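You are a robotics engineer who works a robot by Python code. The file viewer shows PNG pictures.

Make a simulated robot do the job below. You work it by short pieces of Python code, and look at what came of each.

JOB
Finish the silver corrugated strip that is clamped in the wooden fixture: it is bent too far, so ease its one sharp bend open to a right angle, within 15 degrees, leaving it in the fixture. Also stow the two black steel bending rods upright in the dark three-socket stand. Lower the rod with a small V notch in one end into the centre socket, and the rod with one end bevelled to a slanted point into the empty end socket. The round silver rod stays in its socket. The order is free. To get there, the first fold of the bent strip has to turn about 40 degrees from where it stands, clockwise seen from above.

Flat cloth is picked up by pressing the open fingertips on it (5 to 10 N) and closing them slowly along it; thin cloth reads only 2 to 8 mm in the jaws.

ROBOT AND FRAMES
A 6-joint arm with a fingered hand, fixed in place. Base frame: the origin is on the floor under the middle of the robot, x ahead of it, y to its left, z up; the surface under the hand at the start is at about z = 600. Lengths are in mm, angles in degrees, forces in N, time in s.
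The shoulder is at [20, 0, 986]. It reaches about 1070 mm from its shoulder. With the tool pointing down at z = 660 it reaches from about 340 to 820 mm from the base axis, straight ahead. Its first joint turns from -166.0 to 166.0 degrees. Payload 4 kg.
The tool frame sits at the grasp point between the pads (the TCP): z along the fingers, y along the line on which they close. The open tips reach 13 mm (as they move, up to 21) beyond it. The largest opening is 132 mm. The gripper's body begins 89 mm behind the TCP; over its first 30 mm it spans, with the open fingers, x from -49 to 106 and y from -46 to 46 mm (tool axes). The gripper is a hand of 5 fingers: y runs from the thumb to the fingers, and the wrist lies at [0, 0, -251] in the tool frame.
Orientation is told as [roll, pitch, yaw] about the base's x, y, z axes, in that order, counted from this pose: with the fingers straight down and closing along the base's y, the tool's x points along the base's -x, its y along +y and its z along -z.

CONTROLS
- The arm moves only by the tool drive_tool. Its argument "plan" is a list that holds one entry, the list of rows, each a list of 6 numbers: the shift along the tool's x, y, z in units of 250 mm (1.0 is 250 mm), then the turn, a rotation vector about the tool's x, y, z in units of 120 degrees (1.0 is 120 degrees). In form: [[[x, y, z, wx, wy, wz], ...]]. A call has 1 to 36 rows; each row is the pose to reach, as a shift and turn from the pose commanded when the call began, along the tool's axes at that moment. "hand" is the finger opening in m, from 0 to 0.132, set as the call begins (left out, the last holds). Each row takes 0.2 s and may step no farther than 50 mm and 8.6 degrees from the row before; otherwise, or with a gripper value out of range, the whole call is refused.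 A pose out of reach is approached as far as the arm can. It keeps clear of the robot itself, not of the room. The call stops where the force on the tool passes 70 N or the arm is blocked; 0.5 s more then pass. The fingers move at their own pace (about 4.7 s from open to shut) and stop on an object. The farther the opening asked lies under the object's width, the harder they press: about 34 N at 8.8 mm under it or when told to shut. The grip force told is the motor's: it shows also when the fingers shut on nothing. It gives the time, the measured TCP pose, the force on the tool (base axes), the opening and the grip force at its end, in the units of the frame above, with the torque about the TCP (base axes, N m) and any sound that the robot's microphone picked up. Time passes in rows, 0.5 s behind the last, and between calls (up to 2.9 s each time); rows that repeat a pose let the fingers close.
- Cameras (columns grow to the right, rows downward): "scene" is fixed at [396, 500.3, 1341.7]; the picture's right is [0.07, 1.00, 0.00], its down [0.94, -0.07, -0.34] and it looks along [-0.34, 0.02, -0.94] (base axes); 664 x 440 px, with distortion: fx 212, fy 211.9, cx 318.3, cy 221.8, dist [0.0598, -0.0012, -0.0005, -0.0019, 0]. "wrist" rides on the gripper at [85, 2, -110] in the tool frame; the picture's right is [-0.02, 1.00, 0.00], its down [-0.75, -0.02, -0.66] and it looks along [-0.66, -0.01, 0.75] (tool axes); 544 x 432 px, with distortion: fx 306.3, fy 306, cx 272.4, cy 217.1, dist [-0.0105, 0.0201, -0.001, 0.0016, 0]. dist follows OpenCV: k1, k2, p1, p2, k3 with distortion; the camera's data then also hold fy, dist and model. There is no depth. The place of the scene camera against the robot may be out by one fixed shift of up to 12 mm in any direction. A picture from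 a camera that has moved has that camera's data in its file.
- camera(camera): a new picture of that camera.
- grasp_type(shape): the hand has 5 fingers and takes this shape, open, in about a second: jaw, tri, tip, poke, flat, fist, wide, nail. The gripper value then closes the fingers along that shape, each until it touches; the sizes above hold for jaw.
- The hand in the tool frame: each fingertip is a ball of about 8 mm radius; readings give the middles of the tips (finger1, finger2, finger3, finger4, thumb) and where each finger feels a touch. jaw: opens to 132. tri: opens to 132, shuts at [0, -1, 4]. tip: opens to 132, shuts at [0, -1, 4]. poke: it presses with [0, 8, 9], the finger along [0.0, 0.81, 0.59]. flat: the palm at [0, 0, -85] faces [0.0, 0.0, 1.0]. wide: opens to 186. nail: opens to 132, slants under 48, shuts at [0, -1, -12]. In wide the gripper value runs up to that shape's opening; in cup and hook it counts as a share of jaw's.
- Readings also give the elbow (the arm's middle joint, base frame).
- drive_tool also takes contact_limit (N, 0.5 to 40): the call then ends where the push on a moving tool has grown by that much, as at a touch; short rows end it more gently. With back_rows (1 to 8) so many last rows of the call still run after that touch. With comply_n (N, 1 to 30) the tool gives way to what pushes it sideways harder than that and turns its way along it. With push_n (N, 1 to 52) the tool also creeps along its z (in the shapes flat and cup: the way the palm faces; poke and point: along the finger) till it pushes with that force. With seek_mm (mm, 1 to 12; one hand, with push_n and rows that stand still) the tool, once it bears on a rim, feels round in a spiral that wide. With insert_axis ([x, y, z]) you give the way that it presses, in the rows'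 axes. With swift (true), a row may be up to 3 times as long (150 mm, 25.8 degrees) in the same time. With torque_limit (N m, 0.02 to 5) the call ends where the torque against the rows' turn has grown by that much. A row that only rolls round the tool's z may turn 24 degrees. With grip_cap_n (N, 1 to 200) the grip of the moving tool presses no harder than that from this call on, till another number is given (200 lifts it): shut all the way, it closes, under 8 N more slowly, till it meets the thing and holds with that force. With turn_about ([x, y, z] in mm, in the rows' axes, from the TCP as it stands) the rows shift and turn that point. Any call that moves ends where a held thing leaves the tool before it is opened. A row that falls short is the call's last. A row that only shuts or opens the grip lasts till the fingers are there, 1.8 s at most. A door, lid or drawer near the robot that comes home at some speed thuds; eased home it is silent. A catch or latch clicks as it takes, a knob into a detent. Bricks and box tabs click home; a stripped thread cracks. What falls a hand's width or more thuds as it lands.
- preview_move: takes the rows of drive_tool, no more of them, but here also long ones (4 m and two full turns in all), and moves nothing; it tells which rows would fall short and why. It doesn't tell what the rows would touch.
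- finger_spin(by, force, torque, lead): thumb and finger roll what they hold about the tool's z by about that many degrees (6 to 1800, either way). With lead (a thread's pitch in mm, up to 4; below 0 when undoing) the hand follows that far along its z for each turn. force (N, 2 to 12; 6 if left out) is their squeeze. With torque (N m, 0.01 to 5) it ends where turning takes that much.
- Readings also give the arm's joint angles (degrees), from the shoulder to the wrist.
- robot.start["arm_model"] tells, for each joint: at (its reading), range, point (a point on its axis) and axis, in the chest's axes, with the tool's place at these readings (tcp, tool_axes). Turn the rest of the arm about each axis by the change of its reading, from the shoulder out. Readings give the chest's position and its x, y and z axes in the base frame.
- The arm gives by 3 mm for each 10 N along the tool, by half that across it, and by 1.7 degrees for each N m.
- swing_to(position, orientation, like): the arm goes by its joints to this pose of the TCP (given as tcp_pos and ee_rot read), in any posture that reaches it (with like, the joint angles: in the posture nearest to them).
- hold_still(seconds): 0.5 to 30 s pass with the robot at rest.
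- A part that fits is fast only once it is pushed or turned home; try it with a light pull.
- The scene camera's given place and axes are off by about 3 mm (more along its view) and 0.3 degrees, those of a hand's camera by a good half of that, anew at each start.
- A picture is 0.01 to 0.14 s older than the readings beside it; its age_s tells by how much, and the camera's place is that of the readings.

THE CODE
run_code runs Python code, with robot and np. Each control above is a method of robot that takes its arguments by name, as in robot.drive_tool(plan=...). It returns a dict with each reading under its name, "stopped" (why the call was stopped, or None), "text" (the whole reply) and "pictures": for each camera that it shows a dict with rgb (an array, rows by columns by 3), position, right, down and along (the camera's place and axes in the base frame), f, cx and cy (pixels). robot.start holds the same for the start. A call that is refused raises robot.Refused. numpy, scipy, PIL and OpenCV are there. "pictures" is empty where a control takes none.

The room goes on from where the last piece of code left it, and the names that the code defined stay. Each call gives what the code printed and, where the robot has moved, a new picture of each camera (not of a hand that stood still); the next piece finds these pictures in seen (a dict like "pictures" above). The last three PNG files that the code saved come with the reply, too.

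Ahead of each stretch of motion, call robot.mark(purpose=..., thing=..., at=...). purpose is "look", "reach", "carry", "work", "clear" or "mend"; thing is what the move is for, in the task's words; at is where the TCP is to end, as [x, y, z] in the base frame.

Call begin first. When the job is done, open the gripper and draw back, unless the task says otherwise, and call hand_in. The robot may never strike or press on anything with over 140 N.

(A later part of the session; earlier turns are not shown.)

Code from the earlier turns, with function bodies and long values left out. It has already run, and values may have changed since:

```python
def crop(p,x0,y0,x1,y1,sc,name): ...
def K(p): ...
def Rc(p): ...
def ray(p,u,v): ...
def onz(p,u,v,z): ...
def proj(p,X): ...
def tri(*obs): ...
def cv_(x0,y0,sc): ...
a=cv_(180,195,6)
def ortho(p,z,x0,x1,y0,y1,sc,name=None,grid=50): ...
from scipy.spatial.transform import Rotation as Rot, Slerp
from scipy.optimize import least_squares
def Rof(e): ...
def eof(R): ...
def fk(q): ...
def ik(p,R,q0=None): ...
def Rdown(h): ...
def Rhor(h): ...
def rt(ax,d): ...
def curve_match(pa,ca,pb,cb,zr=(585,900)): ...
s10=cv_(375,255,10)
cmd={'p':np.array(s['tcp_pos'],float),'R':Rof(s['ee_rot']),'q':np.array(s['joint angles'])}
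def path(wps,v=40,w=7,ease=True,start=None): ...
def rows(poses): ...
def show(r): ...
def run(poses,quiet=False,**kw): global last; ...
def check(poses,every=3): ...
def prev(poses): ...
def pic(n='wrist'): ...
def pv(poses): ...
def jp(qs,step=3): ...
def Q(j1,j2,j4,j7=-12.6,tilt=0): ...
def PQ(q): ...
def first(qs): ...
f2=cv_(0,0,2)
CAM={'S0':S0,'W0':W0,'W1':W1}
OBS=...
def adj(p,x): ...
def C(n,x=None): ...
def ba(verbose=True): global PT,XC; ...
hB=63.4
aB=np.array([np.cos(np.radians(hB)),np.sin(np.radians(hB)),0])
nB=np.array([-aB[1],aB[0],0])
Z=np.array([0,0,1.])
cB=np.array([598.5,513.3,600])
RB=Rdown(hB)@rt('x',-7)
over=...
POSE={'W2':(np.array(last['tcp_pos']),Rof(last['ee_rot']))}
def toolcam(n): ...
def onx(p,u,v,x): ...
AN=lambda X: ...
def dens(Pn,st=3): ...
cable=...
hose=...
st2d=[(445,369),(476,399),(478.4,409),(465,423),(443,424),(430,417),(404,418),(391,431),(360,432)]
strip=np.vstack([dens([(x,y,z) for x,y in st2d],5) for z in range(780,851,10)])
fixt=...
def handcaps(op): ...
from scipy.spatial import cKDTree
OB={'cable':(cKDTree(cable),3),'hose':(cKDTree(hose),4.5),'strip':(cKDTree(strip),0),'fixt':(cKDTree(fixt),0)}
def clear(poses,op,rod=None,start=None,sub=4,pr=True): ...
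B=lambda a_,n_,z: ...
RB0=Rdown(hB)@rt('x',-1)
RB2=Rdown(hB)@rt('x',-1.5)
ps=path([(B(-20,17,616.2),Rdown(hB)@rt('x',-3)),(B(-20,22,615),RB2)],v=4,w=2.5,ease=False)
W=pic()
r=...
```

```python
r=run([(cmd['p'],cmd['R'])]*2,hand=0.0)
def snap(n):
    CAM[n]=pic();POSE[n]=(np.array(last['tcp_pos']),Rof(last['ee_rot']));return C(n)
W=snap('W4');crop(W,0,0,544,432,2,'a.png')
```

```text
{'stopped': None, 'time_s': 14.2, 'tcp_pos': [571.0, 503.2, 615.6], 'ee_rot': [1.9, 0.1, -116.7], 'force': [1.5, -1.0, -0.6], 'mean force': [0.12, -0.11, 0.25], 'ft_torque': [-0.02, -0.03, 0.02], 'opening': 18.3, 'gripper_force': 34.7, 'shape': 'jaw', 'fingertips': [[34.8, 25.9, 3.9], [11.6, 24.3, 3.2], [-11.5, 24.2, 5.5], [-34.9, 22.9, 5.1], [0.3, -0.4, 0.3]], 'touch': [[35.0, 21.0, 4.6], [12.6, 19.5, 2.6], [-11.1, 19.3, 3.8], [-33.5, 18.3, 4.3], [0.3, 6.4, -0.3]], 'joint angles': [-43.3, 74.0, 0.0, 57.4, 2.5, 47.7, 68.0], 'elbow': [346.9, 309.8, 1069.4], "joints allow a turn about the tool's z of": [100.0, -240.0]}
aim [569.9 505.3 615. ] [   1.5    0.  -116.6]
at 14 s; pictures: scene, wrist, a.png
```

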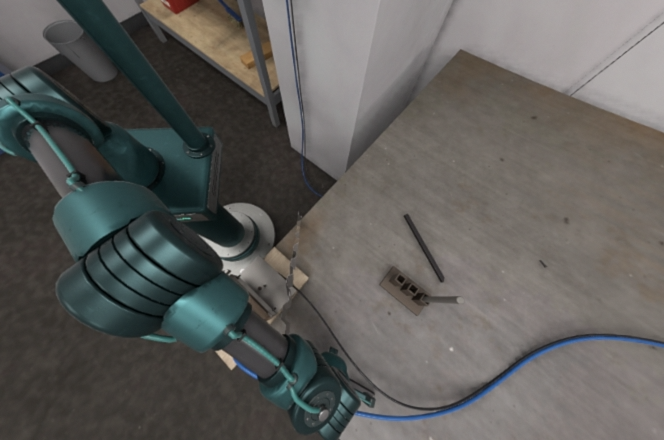

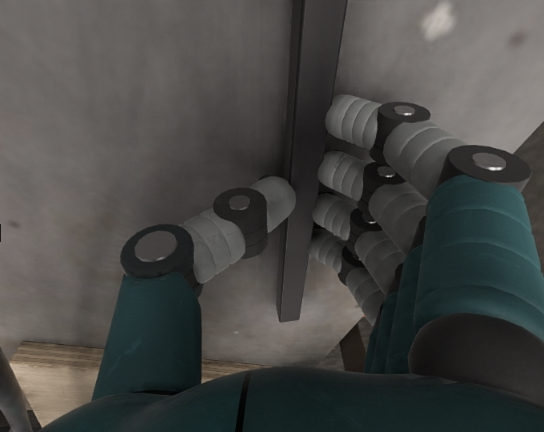

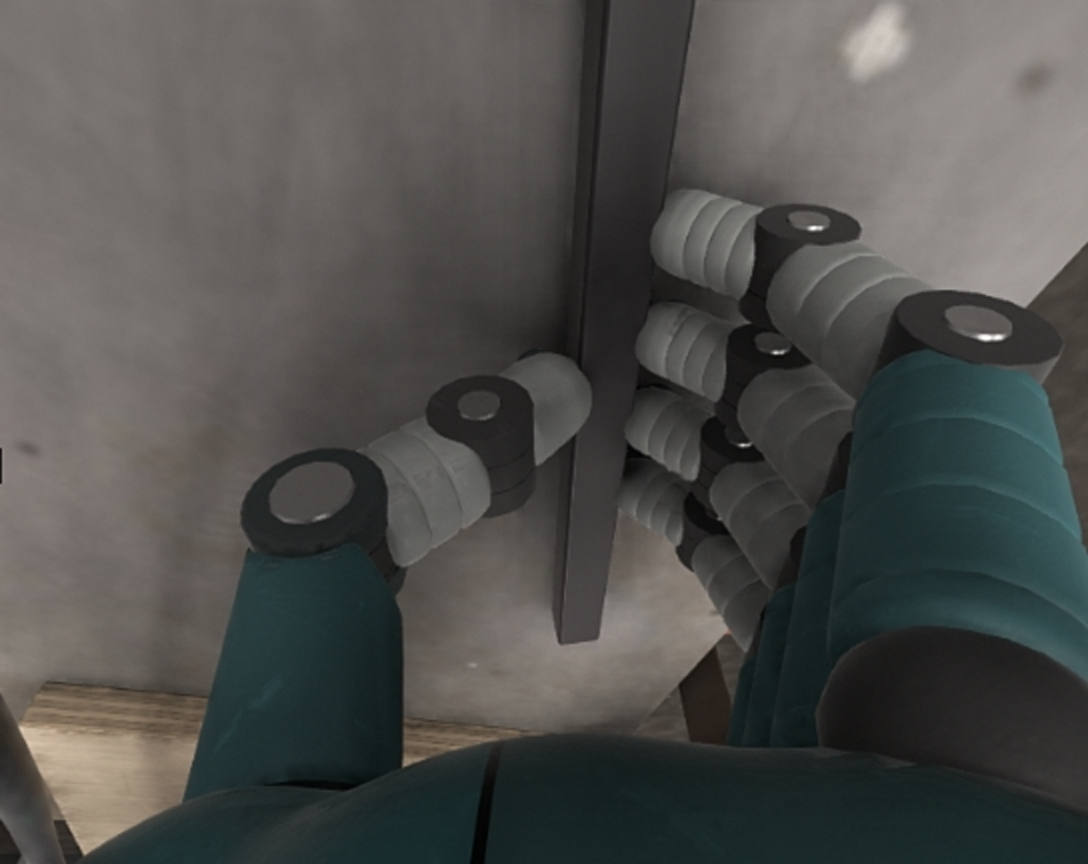

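```python
crop(CAM['W4'],255,270,325,335,12,'a.png');crop(CAM['W4'],270,0,370,90,9,'b.png')
g=CAM['W4']['rgb'].astype(float).mean(2);g3=CAM['W3']['rgb'].astype(float).mean(2)
def edges(g,v,u0,u1,n=4,h=1):
    row=g[v-h:v+h+1,u0:u1].mean(0);d=np.abs(np.gradient(row));pk=[i for i in range(1,len(d)-1) if d[i]>=d[i-1] and d[i]>d[i+1]]
    pk=sorted(sorted(pk,key=lambda i:-d[i])[:n]);return [(round(float(u0+i+.5*(d[i-1]-d[i+1])/(d[i-1]-2*d[i]+d[i+1])),2),int(np.gradient(row)[i])) for i in pk]
for v in (5,40,80,150,270,295,315): print(v,edges(g,v,270,360),'|',edges(g3,v,270,360))
```

```text
5 [(291.85, -6), (304.14, 16), (344.26, -7), (346.61, 20)] | [(291.99, -7), (295.35, 16), (334.17, -11), (336.05, 26)]
40 [(289.82, -9), (301.15, 14), (339.08, -7), (341.14, 23)] | [(281.23, -5), (291.27, -8), (294.34, 14), (332.66, 28)]
80 [(287.94, -10), (295.34, -6), (298.01, 13), (334.88, 11)] | [(280.86, -4), (290.43, -8), (293.06, 10), (328.69, 15)]
150 [(277.13, -2), (290.25, -5), (291.95, 5), (323.98, -7)] | [(289.1, -8), (291.39, 10), (320.04, -5), (321.97, 6)]
270 [(283.74, 13), (306.19, 13), (334.03, -6), (340.06, -33)] | [(288.79, 19), (310.71, 9), (349.7, -15), (355.73, -33)]
295 [(275.95, -10), (281.4, 13), (302.59, 19), (353.47, -19)] | [(281.05, -11), (288.34, 13), (308.08, 26), (357.1, -27)]
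315 [(277.49, -29), (280.15, 10), (299.44, 33), (308.88, 1)] | [(341.18, -35), (344.98, 17), (349.94, -2), (355.04, 3)]
at 14 s; pictures: a.png, b.png
```

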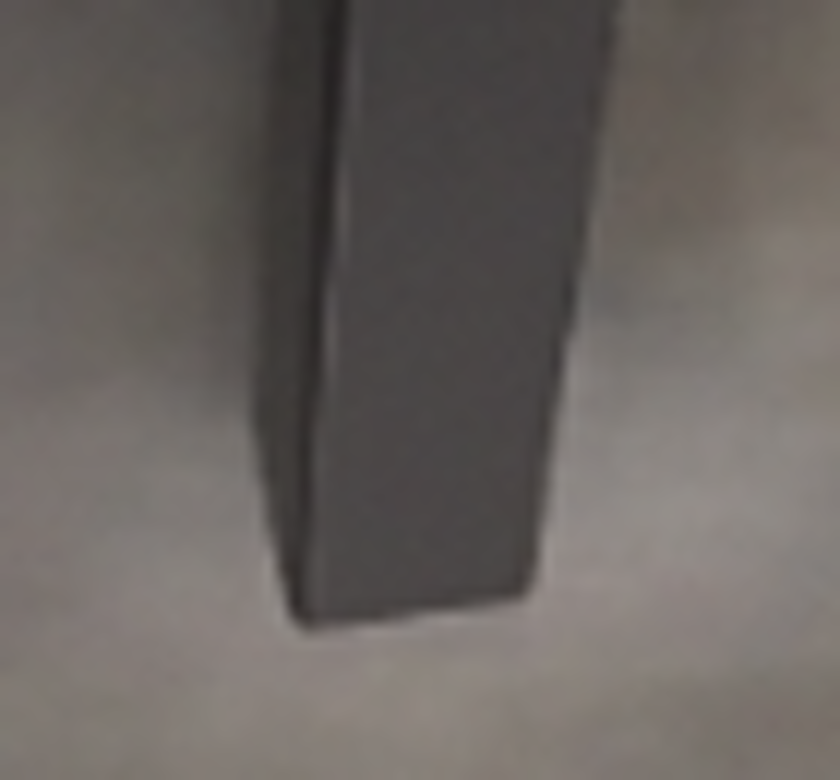

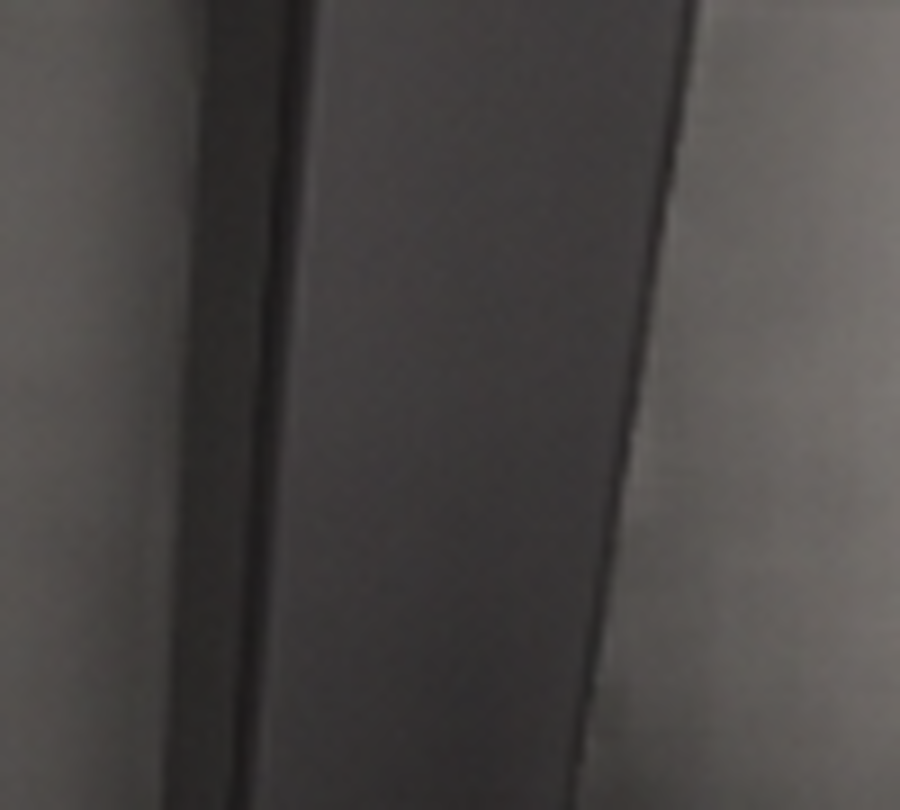

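```python
def rodfit(n,E,corners,w=12.7,x0=(-105,13,6,0,0,0),pr=True):
    # E: {(sy,sz):[(u,v)..]}, corners {(sy,sz):(u,v)}; params: end x, y, z at x=0, roll, pitch, yaw
    T=toolcam(n)
    def geo(x):
        R=Rot.from_euler('xyz',x[3:6],degrees=True).as_matrix();return np.array([0,x[1],x[2]]),R
    def f(x):
        c0,R=geo(x);res=[]
        for (sy,sz),uvs in E.items():
            A=c0+R@[0,sy*w/2,sz*w/2];nn=np.cross(A-T['position'],R[:,0]);nn/=np.linalg.norm(nn)
            res+=[306*nn@ray(T,*uv)[1] for uv in uvs]
        for (sy,sz),uv in corners.items(): res+=list(proj(T,c0+R@[x[0],sy*w/2,sz*w/2])[0]-uv)
        return np.array(res)
    r=least_squares(f,x0);c0,R=geo(r.x)
    if pr: print('fit',r.x,'rms',round(float(np.sqrt((r.fun**2).mean())),2),'end',c0+R@[r.x[0],0,0])
    return c0+R@[r.x[0],0,0],R
rodfit('W3',{(-1,1):[(291.99,5),(291.27,40),(290.43,80),(289.1,150)],(-1,-1):[(295.35,5),(294.34,40),(293.06,80),(291.39,150),(288.79,270),(288.34,295)],(1,-1):[(336.05,5),(332.66,40),(328.69,80),(321.97,150),(310.71,270),(308.08,295)]},{(-1,-1):f2(576,624),(1,-1):f2(614,622)})
e12=cv_(255,270,12)
eB,RrB=rodfit('W4',{(-1,1):[(291.85,5),(289.82,40),(287.94,80),(275.95,295)],(-1,-1):[(303.8,5),(300.9,40),(297.8,80),(291.95,150),(283.4,270),(281.2,295),(279.6,315)],(1,-1):[(346.61,5),(341.14,40),(334.88,80),(306.19,270),(302.59,295),(299.44,315)]},{(-1,-1):e12(300,633),(1,-1):e12(533,598),(-1,1):e12(252,418)})
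```

```text
fit [-100.    14.4   10.4    1.7   -0.9    0.1] rms 0.1 end [-100.    14.3    8.8]
fit [-91.1  11.8   1.1  11.1  -0.6   2.7] rms 0.22 end [-91.    7.6   0.1]
at 14 s; pictures: none, as the robot has not moved
```

```python
SC=C('S0')
for uv in [(50,297),(186,114),(420,608),(143,257),(255,348),(368,443)]: print('base',onz(SC,*s10(*uv),609.4))
for z in (650,660,670): print(z,[onz(SC,*s10(*uv),z)[:2] for uv in [(205,240),(328,342),(452,447),(261,241),(385,343)]])
def handcaps(op):
    if op=='B': fy,ty=(51,40,24),(-40,-20,0)
    else:
        t=(50-op)/37;fy,ty=(53.5-6*t,47-14*t,op/2+8),(-57+9*t,-43+14*t,-op/2-10)
    cs=[]
    for x in (35,12,-12,-35):
        J=np.array([(x,27,-94),(x,fy[0],-47),(x,fy[1],-13),(x,fy[2],5)]);cs+=[(dens(J[i:i+2],6),r) for i,r in enumerate((11,10,8.5))]
    J=np.array([(0,-30,-94),(0,ty[0],-47),(0,ty[1],-14),(0,ty[2],3)]);cs+=[(dens(J[i:i+2],6),r) for i,r in enumerate((12,11,9))]
    cs+=[(dens([(-25,y,z),(25,y,z)],10),25) for y in(-21,21) for z in(-112,-135)]+[(dens([(0,0,-150),(0,0,-200)],10),36),(dens([(0,-15,-251),(0,15,-251)],10),55),(dens([(50,0,-130),(92,0,-115)],8),15)]
    if op=='B': cs+=[(dens([(-98,8,5),(142,19,6)],5),8)]
    return np.vstack([c_[0] for c_ in cs]),np.concatenate([np.full(len(c_[0]),c_[1]) for c_ in cs])
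Ry=lambda d:Rdown(hB+d)
ex1=[(B(-34,26,626),RB2),(B(-50,37,640),Ry(-2))]
ex2=[(B(-53,44,665),Ry(-5)),(B(-50,42,700),Ry(-7)),(B(-40,42,740),Ry(-7)@rt('y',4))]
_=clear(path(ex1+ex2,v=18,w=5),'B')
robot.mark(purpose='carry',thing='rod with a small V notch',at=[385,780,715])
r=run(path(ex1,v=12,w=5,ease=False))
W=snap('W5');crop(W,0,0,544,432,2,'a.png')
```

```text
base [369.9 696.1 609.4]
base [315.  751.7 609.4]
base [467.4 791.9 609.4]
base [359.6 728.5 609.4]
base [389.8 758.5 609.4]
base [420.1 787.5 609.4]
650 [array([357.9, 735.6]), array([389.9, 766.2]), array([421.3, 795.6]), array([359.4, 752.6]), array([391.2, 783.1])]
660 [array([358.5, 732.1]), array([390. , 762.3]), array([421. , 791.3]), array([359.9, 748.9]), array([391.3, 778.9])]
670 [array([359. , 728.7]), array([390.1, 758.4]), array([420.6, 787. ]), array([360.4, 745.2]), array([391.4, 774.8])]
[567.2 501.7 618.3] {'cable': 13, 'hose': 1, 'strip': 68, 'fixt': 119} arm axis 89 [-43.2  73.1   0.   58.8   2.1  47.5  68.2] 0
[561.3 495.5 624.8] {'cable': 17, 'hose': 4, 'strip': 60, 'fixt': 108} arm axis 92 [-43.1  71.3   0.   62.1   2.   46.1  68.3] 0
[550.  487.9 633.3] {'cable': 16, 'hose': 10, 'strip': 51, 'fixt': 92} arm axis 93 [-42.9  69.    0.   66.3   0.8  44.5  69.7] 0
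[540.3 485.2 645.3] {'cable': 12, 'hose': 12, 'strip': 43, 'fixt': 76} arm axis 98 [-43.   66.9   0.   69.2   0.   43.9  72.3] 0
[535.7 485.5 660.7] {'cable': 12, 'hose': 10, 'strip': 41, 'fixt': 62} arm axis 108 [-43.2  65.1   0.   70.6   0.   44.3  74.4] 0
[536.  486.  676.8] {'cable': 18, 'hose': 4, 'strip': 41, 'fixt': 53} arm axis 120 [-43.2  63.7   0.   70.9   0.   45.4  75.8] 0
[537.8 486.9 692.8] {'cable': 24, 'hose': 3, 'strip': 42, 'fixt': 49} arm axis 133 [-43.2  62.5   0.   70.7   0.   46.8  76.6] 0
[539.5 488.5 708.8] {'cable': 25, 'hose': 5, 'strip': 44, 'fixt': 49} arm axis 147 [-43.2  61.3   0.   70.5  -0.1  48.   76.8] 0
[541.2 491.8 724.5] {'cable': 26, 'hose': 5, 'strip': 45, 'fixt': 52} arm axis 158 [-43.1  59.6   0.   71.4  -0.6  47.2  77.1] 0
[542.4 494.7 734.8] {'cable': 33, 'hose': 13, 'strip': 46, 'fixt': 55} arm axis 164 [-43.   58.4   0.   72.4  -1.1  46.1  77.4] 0
[543.  496.3 740. ] {'cable': 40, 'hose': 23, 'strip': 47, 'fixt': 58} arm axis 167 [-43.   57.8   0.   72.9  -1.3  45.4  77.5] 0
{'stopped': None, 'time_s': 15.4, 'tcp_pos': [542.1, 485.4, 641.9], 'ee_rot': [0.2, 0.1, -118.5], 'force': [0.1, 0.0, -3.3], 'ft_torque': [-0.03, 0.1, -0.01], 'opening': 16.6, 'gripper_force': 34.3, 'shape': 'jaw', 'fingertips': [[35.7, 26.2, 4.5], [11.6, 24.3, 3.2], [-11.5, 24.2, 5.5], [-34.9, 22.9, 5.1], [0.3, -0.4, 0.3]], 'touch': [[35.1, 21.1, 4.0], [12.0, 19.6, 2.5], [-11.1, 18.3, 3.5], [-33.7, 16.4, 3.5], [-0.2, 5.0, 0.4]], 'joint angles': [-42.9, 67.5, 0.0, 68.5, 0.2, 43.9, 71.4], 'elbow': [340.2, 296.0, 1121.3], "joints allow a turn about the tool's z of": [100.0, -240.0]}
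aim [543.  485.2 640. ] [   0.     0.  -118.6]
at 15 s; pictures: scene, wrist, a.png
```

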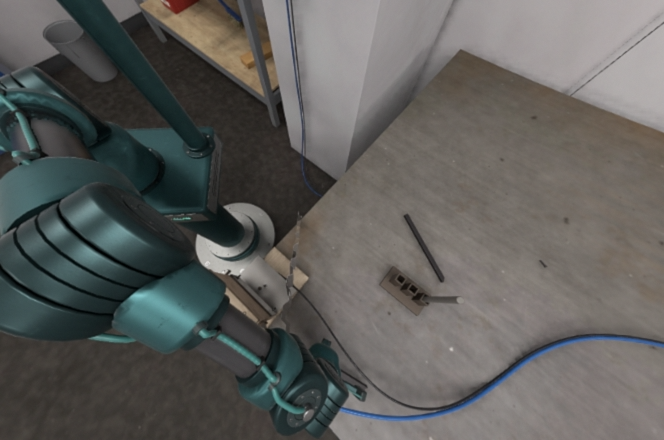

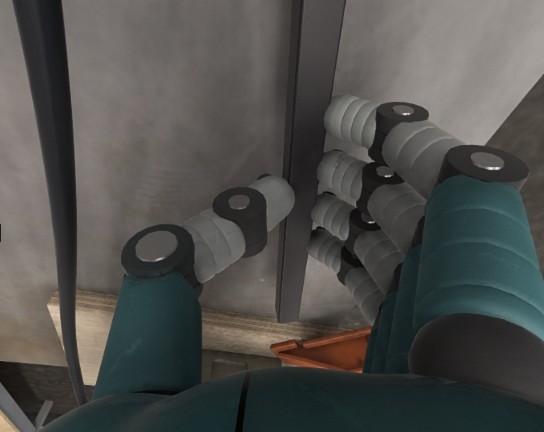

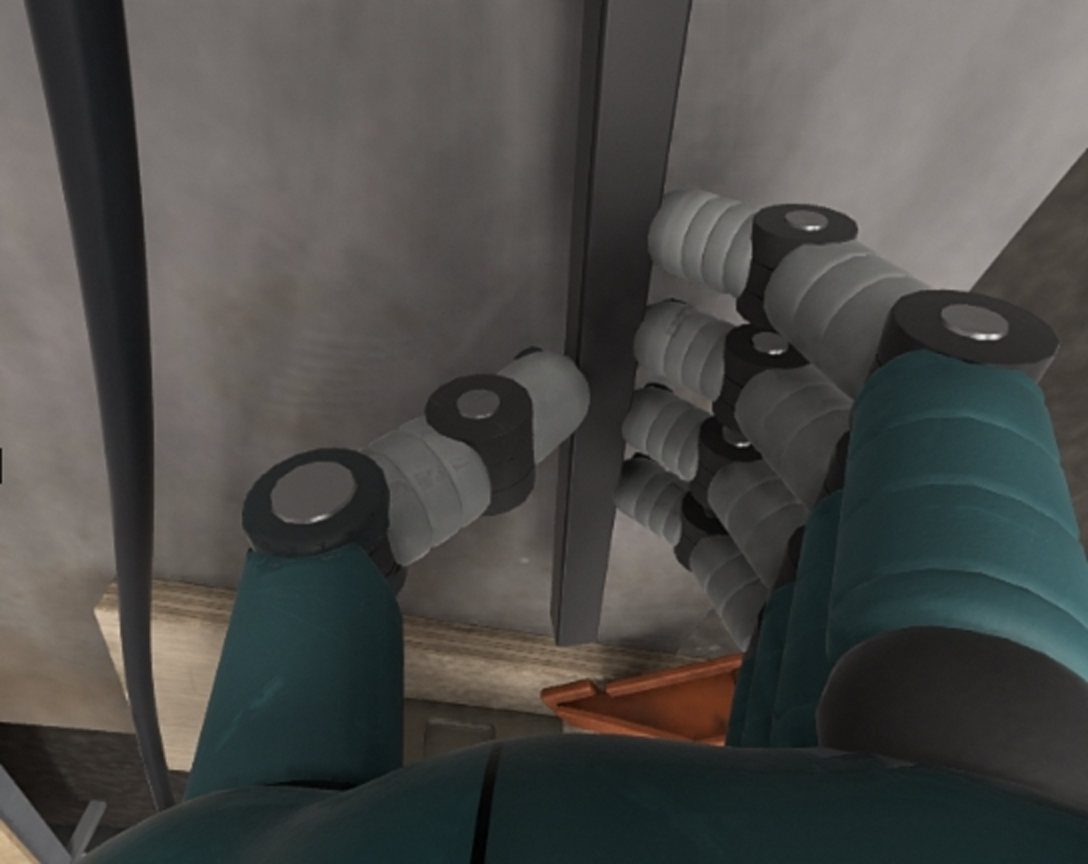

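```python
sk=[np.array([360.4,745.2,670]),np.array([391.4,774.8,670]),np.array([422.2,804.5,670])];hS=44.3
for z in (840,850,860): print(onz(SC,*s10(853,452),z))
OB['round']=(cKDTree(dens([sk[2],sk[2]+190*Z])),8)
OB['stand']=(cKDTree(np.vstack([dens([k-60*Z,k-12*Z]) for k in sk])),15)
eB=np.array([-97,7.6,4.]);RrB=Rot.from_euler('xyz',[10,-.6,2.7],degrees=True).as_matrix()
RI=Rhor(hS)@RrB.T
pI=sk[1]+38*Z-RI@eB;print(pI,eof(RI))
ps1=path(ex2[:2]+[(B(-40,42,742),Ry(-7)@rt('y',3))],v=18,w=5,ease=False)
ps2=path([((525,560,785),Rdown(54)@rt('y',20)),((462,660,808),Rdown(46)@rt('y',52)),((402,735,810),Rdown(37)@rt('y',82)),(pI,RI)],v=30,w=6,start=ps1[-1])
ps=ps1+ps2[1:];print(len(ps))
_=clear(ps,'B');tx=pv(ps);print(tx)
```

```text
[420.2 796.4 840. ]
[419.7 790.4 850. ]
[419.2 784.4 860. ]
[380.4 782.  804.5] [102.5  87.2 -43.2]
23
[536.6 485.4 656.2] {'cable': 12, 'hose': 11, 'strip': 41, 'fixt': 66, 'round': 266, 'stand': 255} arm axis 105 [-43.2  65.6   0.   70.3   0.   44.1  73.9] 0
[535.8 485.9 673.6] {'cable': 16, 'hose': 4, 'strip': 41, 'fixt': 55, 'round': 267, 'stand': 255} arm axis 118 [-43.2  64.    0.   70.9   0.   45.2  75.5] 0
[537.6 486.7 690.9] {'cable': 23, 'hose': 3, 'strip': 42, 'fixt': 50, 'round': 268, 'stand': 258} arm axis 132 [-43.2  62.6   0.   70.7   0.   46.7  76.6] 0
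[539.4 488.3 708.2] {'cable': 25, 'hose': 6, 'strip': 44, 'fixt': 49, 'round': 270, 'stand': 262} arm axis 146 [-43.2  61.4   0.   70.4  -0.   48.1  76.8] 0
[541.2 491.7 725.3] {'cable': 26, 'hose': 5, 'strip': 46, 'fixt': 51, 'round': 269, 'stand': 267} arm axis 159 [-43.1  59.8   0.   70.9  -0.4  48.1  77.1] 0
[543.  496.3 742. ] {'cable': 34, 'hose': 14, 'strip': 43, 'fixt': 55, 'round': 267, 'stand': 272} arm axis 171 [-43.1  58.1   0.   71.7  -1.   47.3  77.5] 0
[538.1 518.6 759.7] {'cable': 46, 'hose': 34, 'strip': 40, 'fixt': 62, 'round': 253, 'stand': 266} arm axis 178 [-44.1  55.4   0.   75.1  -2.4  40.8  80. ] 0
[532.  540.  774.9] {'cable': 58, 'hose': 57, 'strip': 41, 'fixt': 76, 'round': 240, 'stand': 255} arm axis 183 [-45.3  53.1   0.   78.5  -3.   34.1  82.3] 0
[524.8 560.4 785.1] {'cable': 61, 'hose': 76, 'strip': 49, 'fixt': 91, 'round': 221, 'stand': 243} arm axis 184 [-46.8  51.4   0.   82.   -2.7  26.6  84.5] 0
[516.  579.7 791.5] {'cable': 51, 'hose': 93, 'strip': 67, 'fixt': 109, 'round': 202, 'stand': 229} arm axis 182 [-48.6  50.1   0.   85.6  -1.8  18.6  86.8] 0
[505.6 598.  796.9] {'cable': 49, 'hose': 108, 'strip': 73, 'fixt': 112, 'round': 184, 'stand': 215} arm axis 177 [-50.7  49.3   0.   89.   -0.4  10.4  89.3] 0
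[494.3 615.4 801.4] {'cable': 50, 'hose': 124, 'strip': 79, 'fixt': 116, 'round': 167, 'stand': 202} arm axis 167 [-53.1  48.8   0.   92.1   1.8   2.2  92.3] 0
[482.4 632.1 804.8] {'cable': 60, 'hose': 140, 'strip': 87, 'fixt': 117, 'round': 150, 'stand': 181} arm axis 158 [-55.8  48.9   0.   94.7   4.8  -5.9  95.8] 0
[470.4 648.5 807.1] {'cable': 75, 'hose': 157, 'strip': 88, 'fixt': 118, 'round': 133, 'stand': 157} arm axis 149 [-58.9  49.6   0.   96.6   8.9 -13.5 100. ] 0
[458.8 664.4 808.2] {'cable': 94, 'hose': 173, 'strip': 81, 'fixt': 124, 'round': 116, 'stand': 134} arm axis 145 [-62.2  51.1   0.   97.6  14.3 -20.4 105.2] 0
[447.9 677.7 808.8] {'cable': 112, 'hose': 188, 'strip': 80, 'fixt': 134, 'round': 102, 'stand': 114} arm axis 147 [-65.6  53.    0.   98.   20.9 -26.5 111.4] 0
[437.5 689.4 809.3] {'cable': 129, 'hose': 201, 'strip': 81, 'fixt': 148, 'round': 90, 'stand': 96} arm axis 155 [-69.   55.5   0.   97.7  28.7 -31.6 118.6] 0
[427.  701.1 809.6] {'cable': 140, 'hose': 214, 'strip': 89, 'fixt': 165, 'round': 79, 'stand': 79} arm axis 168 [-72.4  58.7   0.   96.2  37.5 -35.2 126.4] 0
[416.1 714.3 809.9] {'cable': 150, 'hose': 226, 'strip': 103, 'fixt': 185, 'round': 69, 'stand': 64} arm axis 188 [-75.7  62.7   0.   93.2  46.8 -37.1 133.9] 0
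[404.2 731.4 810. ] {'cable': 163, 'hose': 239, 'strip': 124, 'fixt': 209, 'round': 56, 'stand': 50} arm axis 213 [-78.7  67.2   0.   88.1  55.4 -37.4 139.3] 0
[391.7 755.5 808.2] {'cable': 180, 'hose': 254, 'strip': 152, 'fixt': 238, 'round': 38, 'stand': 37} arm axis 241 [-81.3  72.5   0.   79.8  61.8 -36.  140.5] 0
[384.1 773.1 805.7] {'cable': 201, 'hose': 269, 'strip': 183, 'fixt': 268, 'round': 29, 'stand': 28} arm axis 258 [-82.7  76.2   0.   73.1  64.4 -34.7 138.7] 0
[380.4 782.  804.5] {'cable': 215, 'hose': 277, 'strip': 202, 'fixt': 288, 'round': 26, 'stand': 26} arm axis 259 [-83.2  78.    0.   69.4  65.4 -34.  137.3] 0
every row is in reach
at 15 s; pictures: scene, wrist
```

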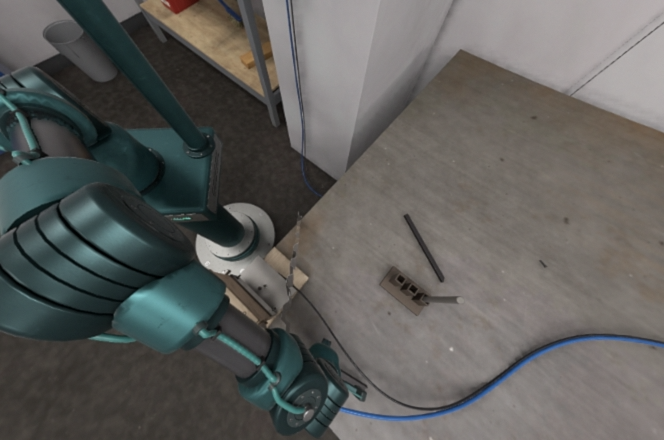

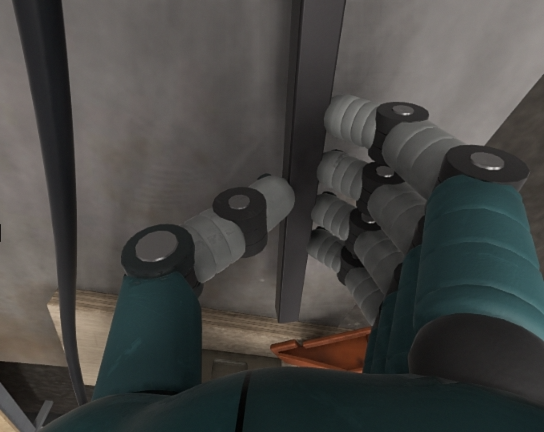

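```python
r=run(ps)
W=snap('W6');CAM['S6']=pic('scene')
def sq(c0,h,w):
    e1=np.array([np.cos(np.radians(h)),np.sin(np.radians(h)),0]);e2=np.cross(Z,e1);P4=[c0+w/2*(i*e1+j*e2) for i,j in((1,1),(1,-1),(-1,-1),(-1,1))]
    return [(P4[i],P4[(i+1)%4]) for i in range(4)]
crop(W,220,260,360,385,7,'a.png');over(W,sk,'b.png',7,(220,260,360,385),sum([sq(k,hS,25) for k in sk],[]))
crop(CAM['S6'],340,200,520,350,6,'c.png')
```

```text
{'stopped': None, 'time_s': 20.5, 'tcp_pos': [379.4, 780.2, 803.8], 'ee_rot': [107.7, 87.3, -37.9], 'force': [0.5, -0.2, -2.8], 'ft_torque': [0.05, 0.04, -0.01], 'opening': 15.8, 'gripper_force': 33.7, 'shape': 'jaw', 'fingertips': [[34.1, 24.5, 6.0], [11.6, 24.3, 3.2], [-12.6, 22.4, 4.9], [-34.9, 22.9, 5.1], [-0.2, -1.6, -0.4]], 'touch': [[35.1, 19.8, 3.3], [12.1, 19.3, 4.0], [-10.8, 18.2, 3.8], [-34.2, 16.2, 4.6], [0.0, 5.1, 0.9]], 'joint angles': [-83.3, 78.2, 0.0, 69.6, 65.8, -34.4, 137.8], 'elbow': [73.8, 450.0, 1040.5], "joints allow a turn about the tool's z of": [30.0, -310.0]}
aim [380.4 782.  804.5] [102.5  87.2 -43.2]
at 21 s; pictures: scene, wrist, a.png, b.png, c.png
```

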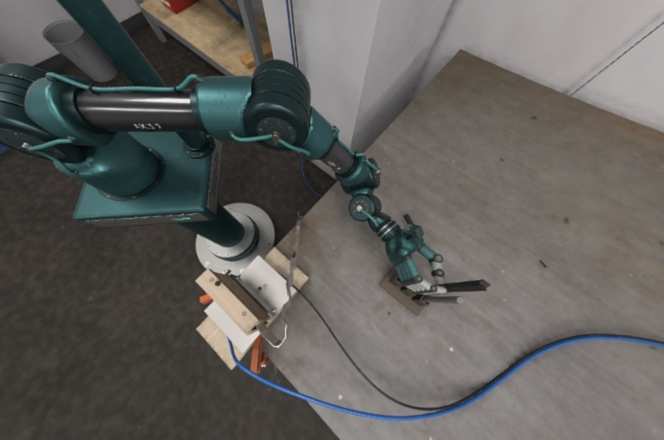

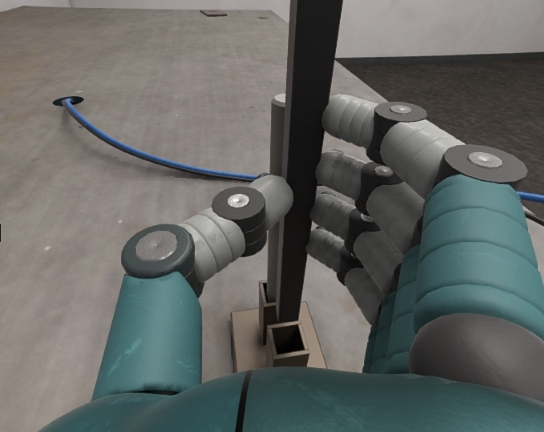

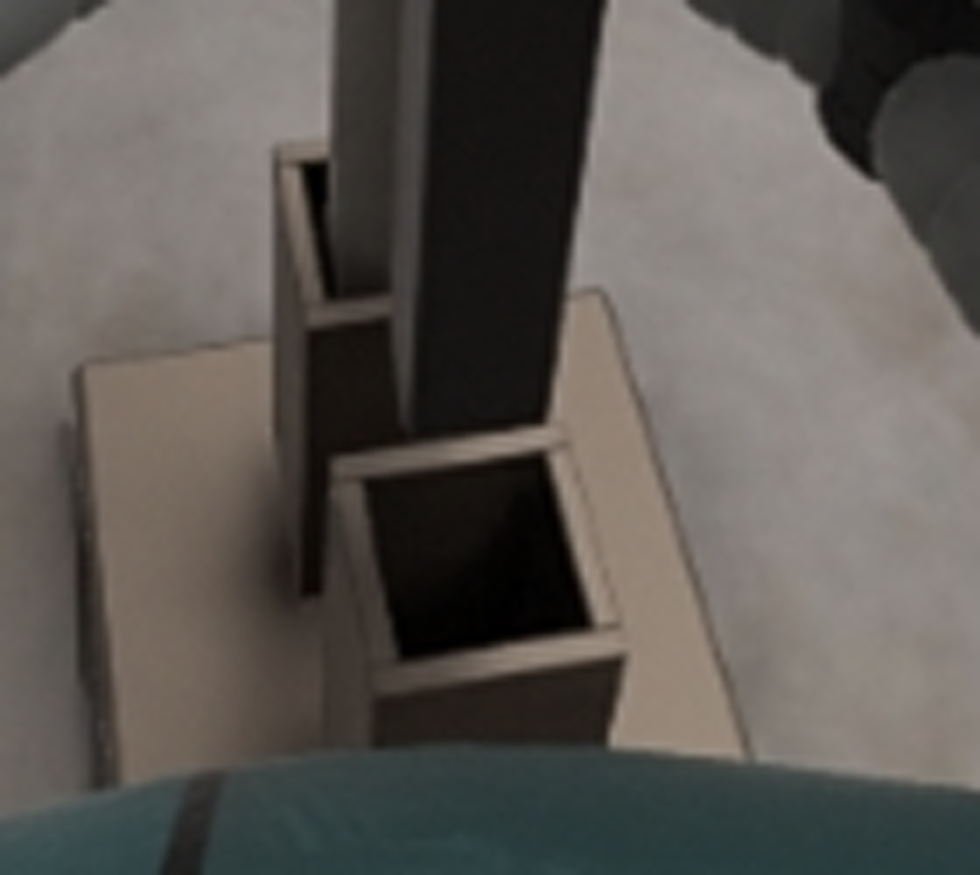

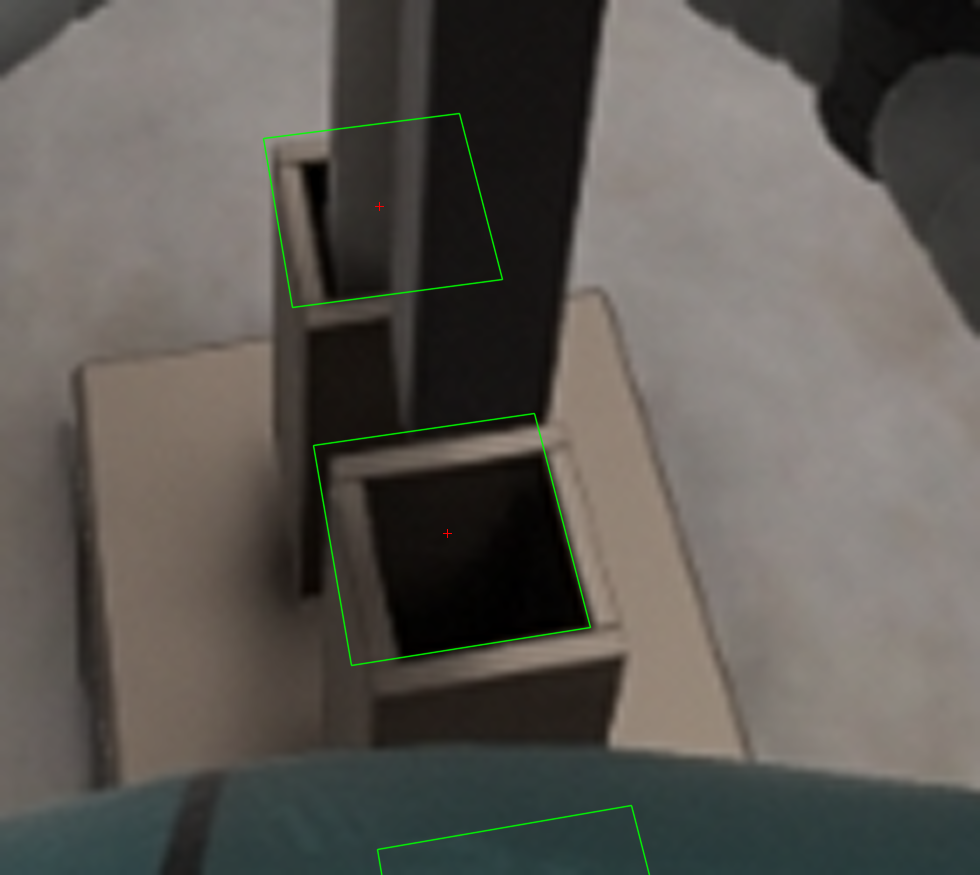

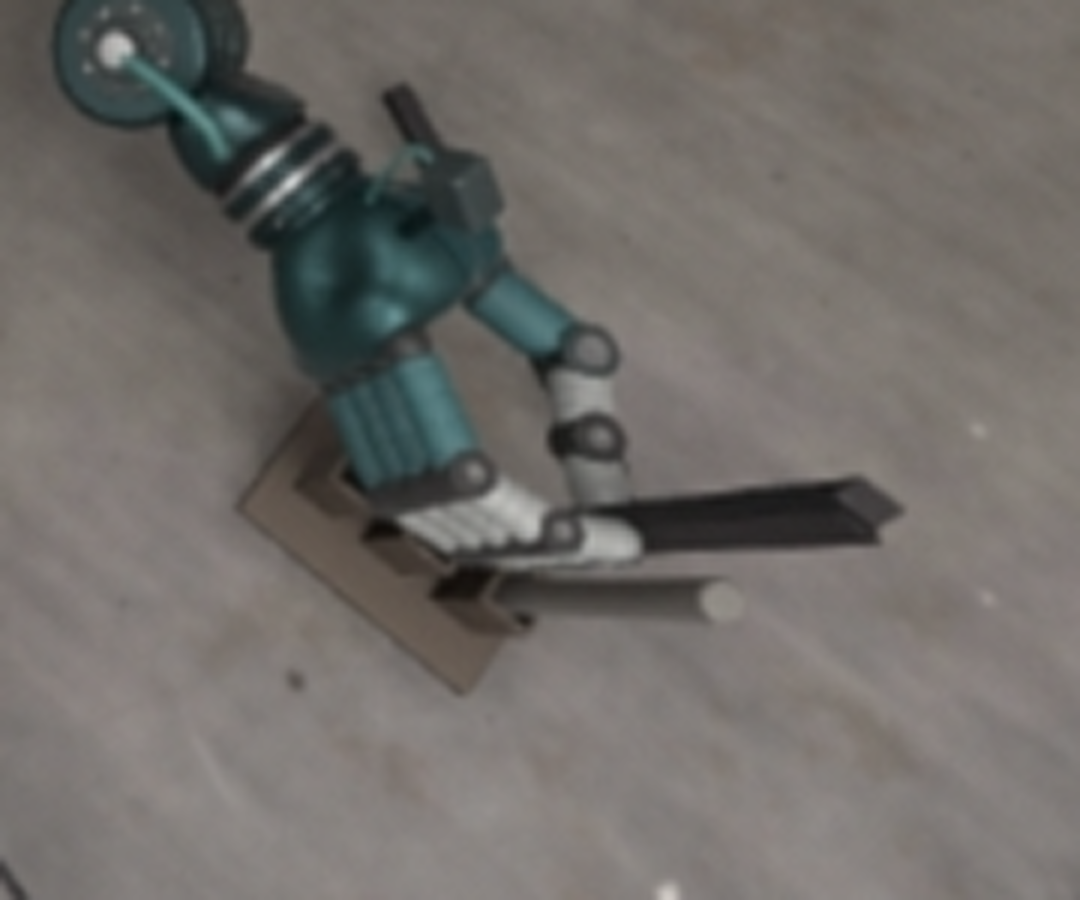

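```python
g7=cv_(220,260,7);s6=cv_(340,200,6)
OBS['st3']={'S0':s10(420,608),'W6':g7(603,287)}
OBS['skc']={'S0':s10(385,343),'W6':g7(473,552)}
OBS['rtop']={'S0':s10(853,452),'W6':(282.5,98.5)}
OBS['sk3b']={'S0':s10(428,385),'W6':g7(299,599)}
del OBS['rtop'],OBS['sk3b']
OBS['ws5']={'S6':s6(989,598),'W6':(46.5,248)}
OBS['Bp_top']['W3']=f2(576,624);OBS['Bp_top2']['W3']=f2(614,622);OBS['spot']['W3']=f2(815,35);OBS['dspot2']['W3']=f2(958,66)
print(*tri((C('S6'),*OBS['ws5']['S6']),(C('W6'),*OBS['ws5']['W6'])));del OBS['ws5']
ba()
W=C('W6')
for z in (670,PT['skc'][2]):
    I=np.array([onz(W,*g7(*uv),z) for uv in [(363,481),(545,453),(592,626),(399,658)]]);O=np.array([onz(W,*g7(*uv),z) for uv in [(330,460),(563,424),(628,651),(372,697)]])
    print(I,I.mean(0),np.linalg.norm(I-np.roll(I,1,0),axis=1),O.mean(0),np.linalg.norm(O-np.roll(O,1,0),axis=1),onz(W,*g7(306,329),z)-O[3])
g=CAM['W6']['rgb'].astype(float).mean(2)
for v in (5,40,80,150,270,295,315): print(v,edges(g,v,270,360))
```

```text
[ 397.  1111.1  575.5] [44.3, 44.3]
[-2.5, 3.93, 6.53, 0.02, 0.23, -0.45, 1.45, 0.8, 1.51, 0.1, 0.15, -0.16]
spot [652.7 532.7 598.4] [0.2, 0.1, 0.5, 0.1]
dspot [574.  376.6 599.3] [0.4, 0.1, 0.2, 0.2]
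dspot2 [677.3 512.8 598. ] [0.2, 0.7, 0.1]
dspot3 [440.3 544.8 599.7] [0.2, 0.5, 0.3]
board1 [332.1 465.3 615.4] [0.2, 0.1, 0.1]
board2 [219.7 354.9 615.3] [0.2, 0.1]
white [262.  323.9 699.4] [0.1, 0.0]
screw1 [342.2 274.6 868.9] [0.0, 0.0]
screw2 [412.7 345.5 869.8] [0.0, 0.0]
Bn_top [649.6 625.3 612. ] [0.2, 0.4, 0.2]
Bn_bot [649.4 626.  600.3] [0.1, 0.0]
Bp_top [537.9 404.6 613.6] [0.4, 0.2, 0.5, 0.3]
Bp_top2 [549.  397.9 613.8] [0.4, 0.6, 0.2, 0.2, 0.2]
bend [479.  408.6 849.2] [0.6, 0.3, 0.2]
bend0 [476.6 398.9 849.5] [0.1, 0.1, 0.0]
fold [465.8 422.5 849.7] [0.5, 0.4, 0.4]
sd [457.  710.8 599.1] [0.1, 0.1]
st2 [370.4 696.  608.7] [0.2, 0.1]
ws [235.7 558.1 598.2] [0.2, 0.1]
st3 [468.2 792.8 608.7] [0.6, 0.2]
skc [391.9 771.6 670. ] [0.7, 0.1]
[[391.9 785.7 670. ]
 [406.1 771.2 670. ]
 [392.1 757.2 670. ]
 [377.9 771.6 670. ]] [392.  771.4 670. ] [19.8 20.3 19.8 20.2] [391.8 771.5 670. ] [26.3 26.2 26.1 26.6] [30.6 30.1  0. ]
[[391.9 785.7 670. ]
 [406.2 771.2 670. ]
 [392.1 757.2 670. ]
 [378.  771.6 670. ]] [392.  771.4 670. ] [19.8 20.3 19.8 20.2] [391.8 771.5 670. ] [26.3 26.2 26.1 26.6] [30.6 30.1  0. ]
5 [(289.43, -40), (296.73, -20), (301.18, 1), (341.82, 61)]
40 [(275.3, -1), (287.83, -42), (294.35, -16), (336.86, 60)]
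80 [(271.5, 1), (285.7, -40), (292.06, -17), (331.17, 59)]
150 [(282.5, 8), (287.92, -19), (321.28, 56), (341.23, 8)]
270 [(276.74, 10), (280.85, -23), (304.68, 55), (332.87, -33)]
295 [(275.68, 11), (279.53, -20), (301.14, 59), (351.32, -22)]
315 [(276.08, 17), (278.37, -16), (298.32, 55), (309.01, -16)]
at 21 s; pictures: none, as the robot has not moved
```

```python
sk=[np.array([361.3,741.4,670]),np.array([391.9,771.5,670]),np.array([422.5,801.6,670])];hS=44.7
E6={(-1,1):[(289.43,5),(287.83,40),(285.7,80),(282.5,150),(276.74,270),(275.68,295)],(-1,-1):[(296.73,5),(294.35,40),(292.06,80),(287.92,150),(280.85,270),(279.53,295),(278.37,315)],(1,-1):[(341.82,5),(336.86,40),(331.17,80),(321.28,150),(304.68,270),(301.14,295),(298.32,315)]}
p6,R6=POSE['W6']
for w in (12.7,13,13.4):
    e,Rr=rodfit('W6',E6,{(-1,-1):g7(408,440),(1,-1):g7(546,423)},w=w)
    E0=p6+R6@e;ax=R6@Rr[:,0];print(w,E0,np.round(ax,3).tolist(),'heading',np.degrees(np.arctan2(*(R6@Rr[:,2])[[1,0]])).round(1),'top px',(proj(C('S6'),E0+250*ax)[0]-[340,200]+.5)*6)
for uv in [(861,477),(905,509),(880,543),(835,510)]: print(onz(C('S6'),*s6(*uv),958))
```

```text
fit [-95.5  11.4   1.2   6.6   0.    2.5] rms 0.12 end [-95.4   7.3   1.2]
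12.7 [388.1 772.2 708.9] [-0.013, -0.008, 1.0] heading 41.0 top px [860.8 473. ]
fit [-99.7  11.7   3.7   6.6   0.    2.5] rms 0.12 end [-99.6   7.4   3.8]
13 [390.4 773.4 704.7] [-0.013, -0.008, 1.0] heading 41.0 top px [857.5 482.6]
fit [-105.3   12.1    7.2    6.6    0.     2.5] rms 0.12 end [-105.2    7.5    7.2]
13.4 [393.5 775.1 699.2] [-0.013, -0.008, 1.0] heading 41.0 top px [853.2 495.1]
[386.  770.7 958. ]
[394.9 779.1 958. ]
[403.1 769.5 958. ]
[394.1 760.9 958. ]
at 21 s; pictures: none, as the robot has not moved
```

```python
eB=np.array([-100.8,7.4,4.5]);RrB=Rot.from_euler('xyz',[7,-0.3,2.5],degrees=True).as_matrix()
RI=Rhor(hS)@RrB.T
def foot(e): return np.array(last['tcp_pos'])+Rof(last['ee_rot'])@e
pI=sk[1]+7*Z-RI@eB
r=run(path([(pI,RI)],v=10,w=2,ease=False));print('foot',foot(eB))
err=(sk[1]-foot(eB))*[1,1,0];print(err)
W=snap('W7');crop(W,220,240,360,365,7,'a.png')
if np.linalg.norm(err)<3.5:
    r=run(path([(pI+.7*err-3*Z,RI),(pI+.7*err-72*Z,RI)],v=4.5,ease=False),contact_limit=4);print('foot',foot(eB))
    W=snap('W8');crop(W,180,150,400,380,4,'b.png')
```

```text
{'stopped': None, 'time_s': 21.6, 'tcp_pos': [379.5, 777.2, 779.3], 'ee_rot': [101.3, 87.3, -40.7], 'force': [-0.8, 0.4, 4.9], 'ft_torque': [0.01, -0.01, -0.06], 'opening': 15.7, 'gripper_force': 33.2, 'shape': 'jaw', 'fingertips': [[34.1, 24.5, 6.0], [11.6, 24.3, 3.2], [-12.6, 22.4, 4.9], [-34.7, 22.1, 5.1], [-0.2, -1.6, -0.4]], 'touch': [[35.2, 20.9, 3.5], [12.3, 19.0, 4.1], [-11.3, 17.9, 3.7], [-33.6, 16.8, 4.6], [-0.1, 4.8, 1.4]], 'joint angles': [-82.2, 79.5, 0.0, 71.7, 64.3, -39.0, 139.5], 'elbow': [82.9, 450.0, 1029.5], "joints allow a turn about the tool's z of": [30.0, -310.0]}
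aim [380.7 777.8 777.4] [ 96.8  87.5 -45.5]
foot [391.2 771.  679. ]
[ 0.7  0.5 -0. ]
{'stopped': "stopped in row 3: the force on the tool changed by as much as was asked; the commanded pose now lies on the row's line, as far along as the tool got", 'time_s': 22.6, 'tcp_pos': [379.8, 776.9, 779.5], 'ee_rot': [98.4, 87.4, -43.9], 'force': [-0.1, -0.2, -1.2], 'ft_torque': [0.02, 0.04, 0.03], 'opening': 15.8, 'gripper_force': 34.0, 'shape': 'jaw', 'fingertips': [[35.3, 25.3, 4.6], [11.6, 24.3, 3.2], [-11.8, 23.3, 4.9], [-35.5, 23.4, 4.6], [-0.4, -1.9, -1.0]], 'touch': [[34.9, 20.4, 4.0], [12.4, 19.4, 4.3], [-11.1, 17.5, 3.7], [-33.3, 16.7, 3.9], [0.3, 5.3, 0.2]], 'joint angles': [-82.2, 79.3, 0.0, 71.9, 64.2, -38.9, 139.5], 'elbow': [81.3, 450.7, 1030.4], "joints allow a turn about the tool's z of": [30.0, -310.0], 'stopped in row 3': "the force on the tool changed by as much as was asked; the commanded pose now lies on the row's line, as far along as the tool got"}
aim [381.2 778.1 705.4] [ 96.8  87.5 -45.5]
foot [391.2 770.6 679.2]
at 23 s; pictures: scene, wrist, a.png, b.png
```

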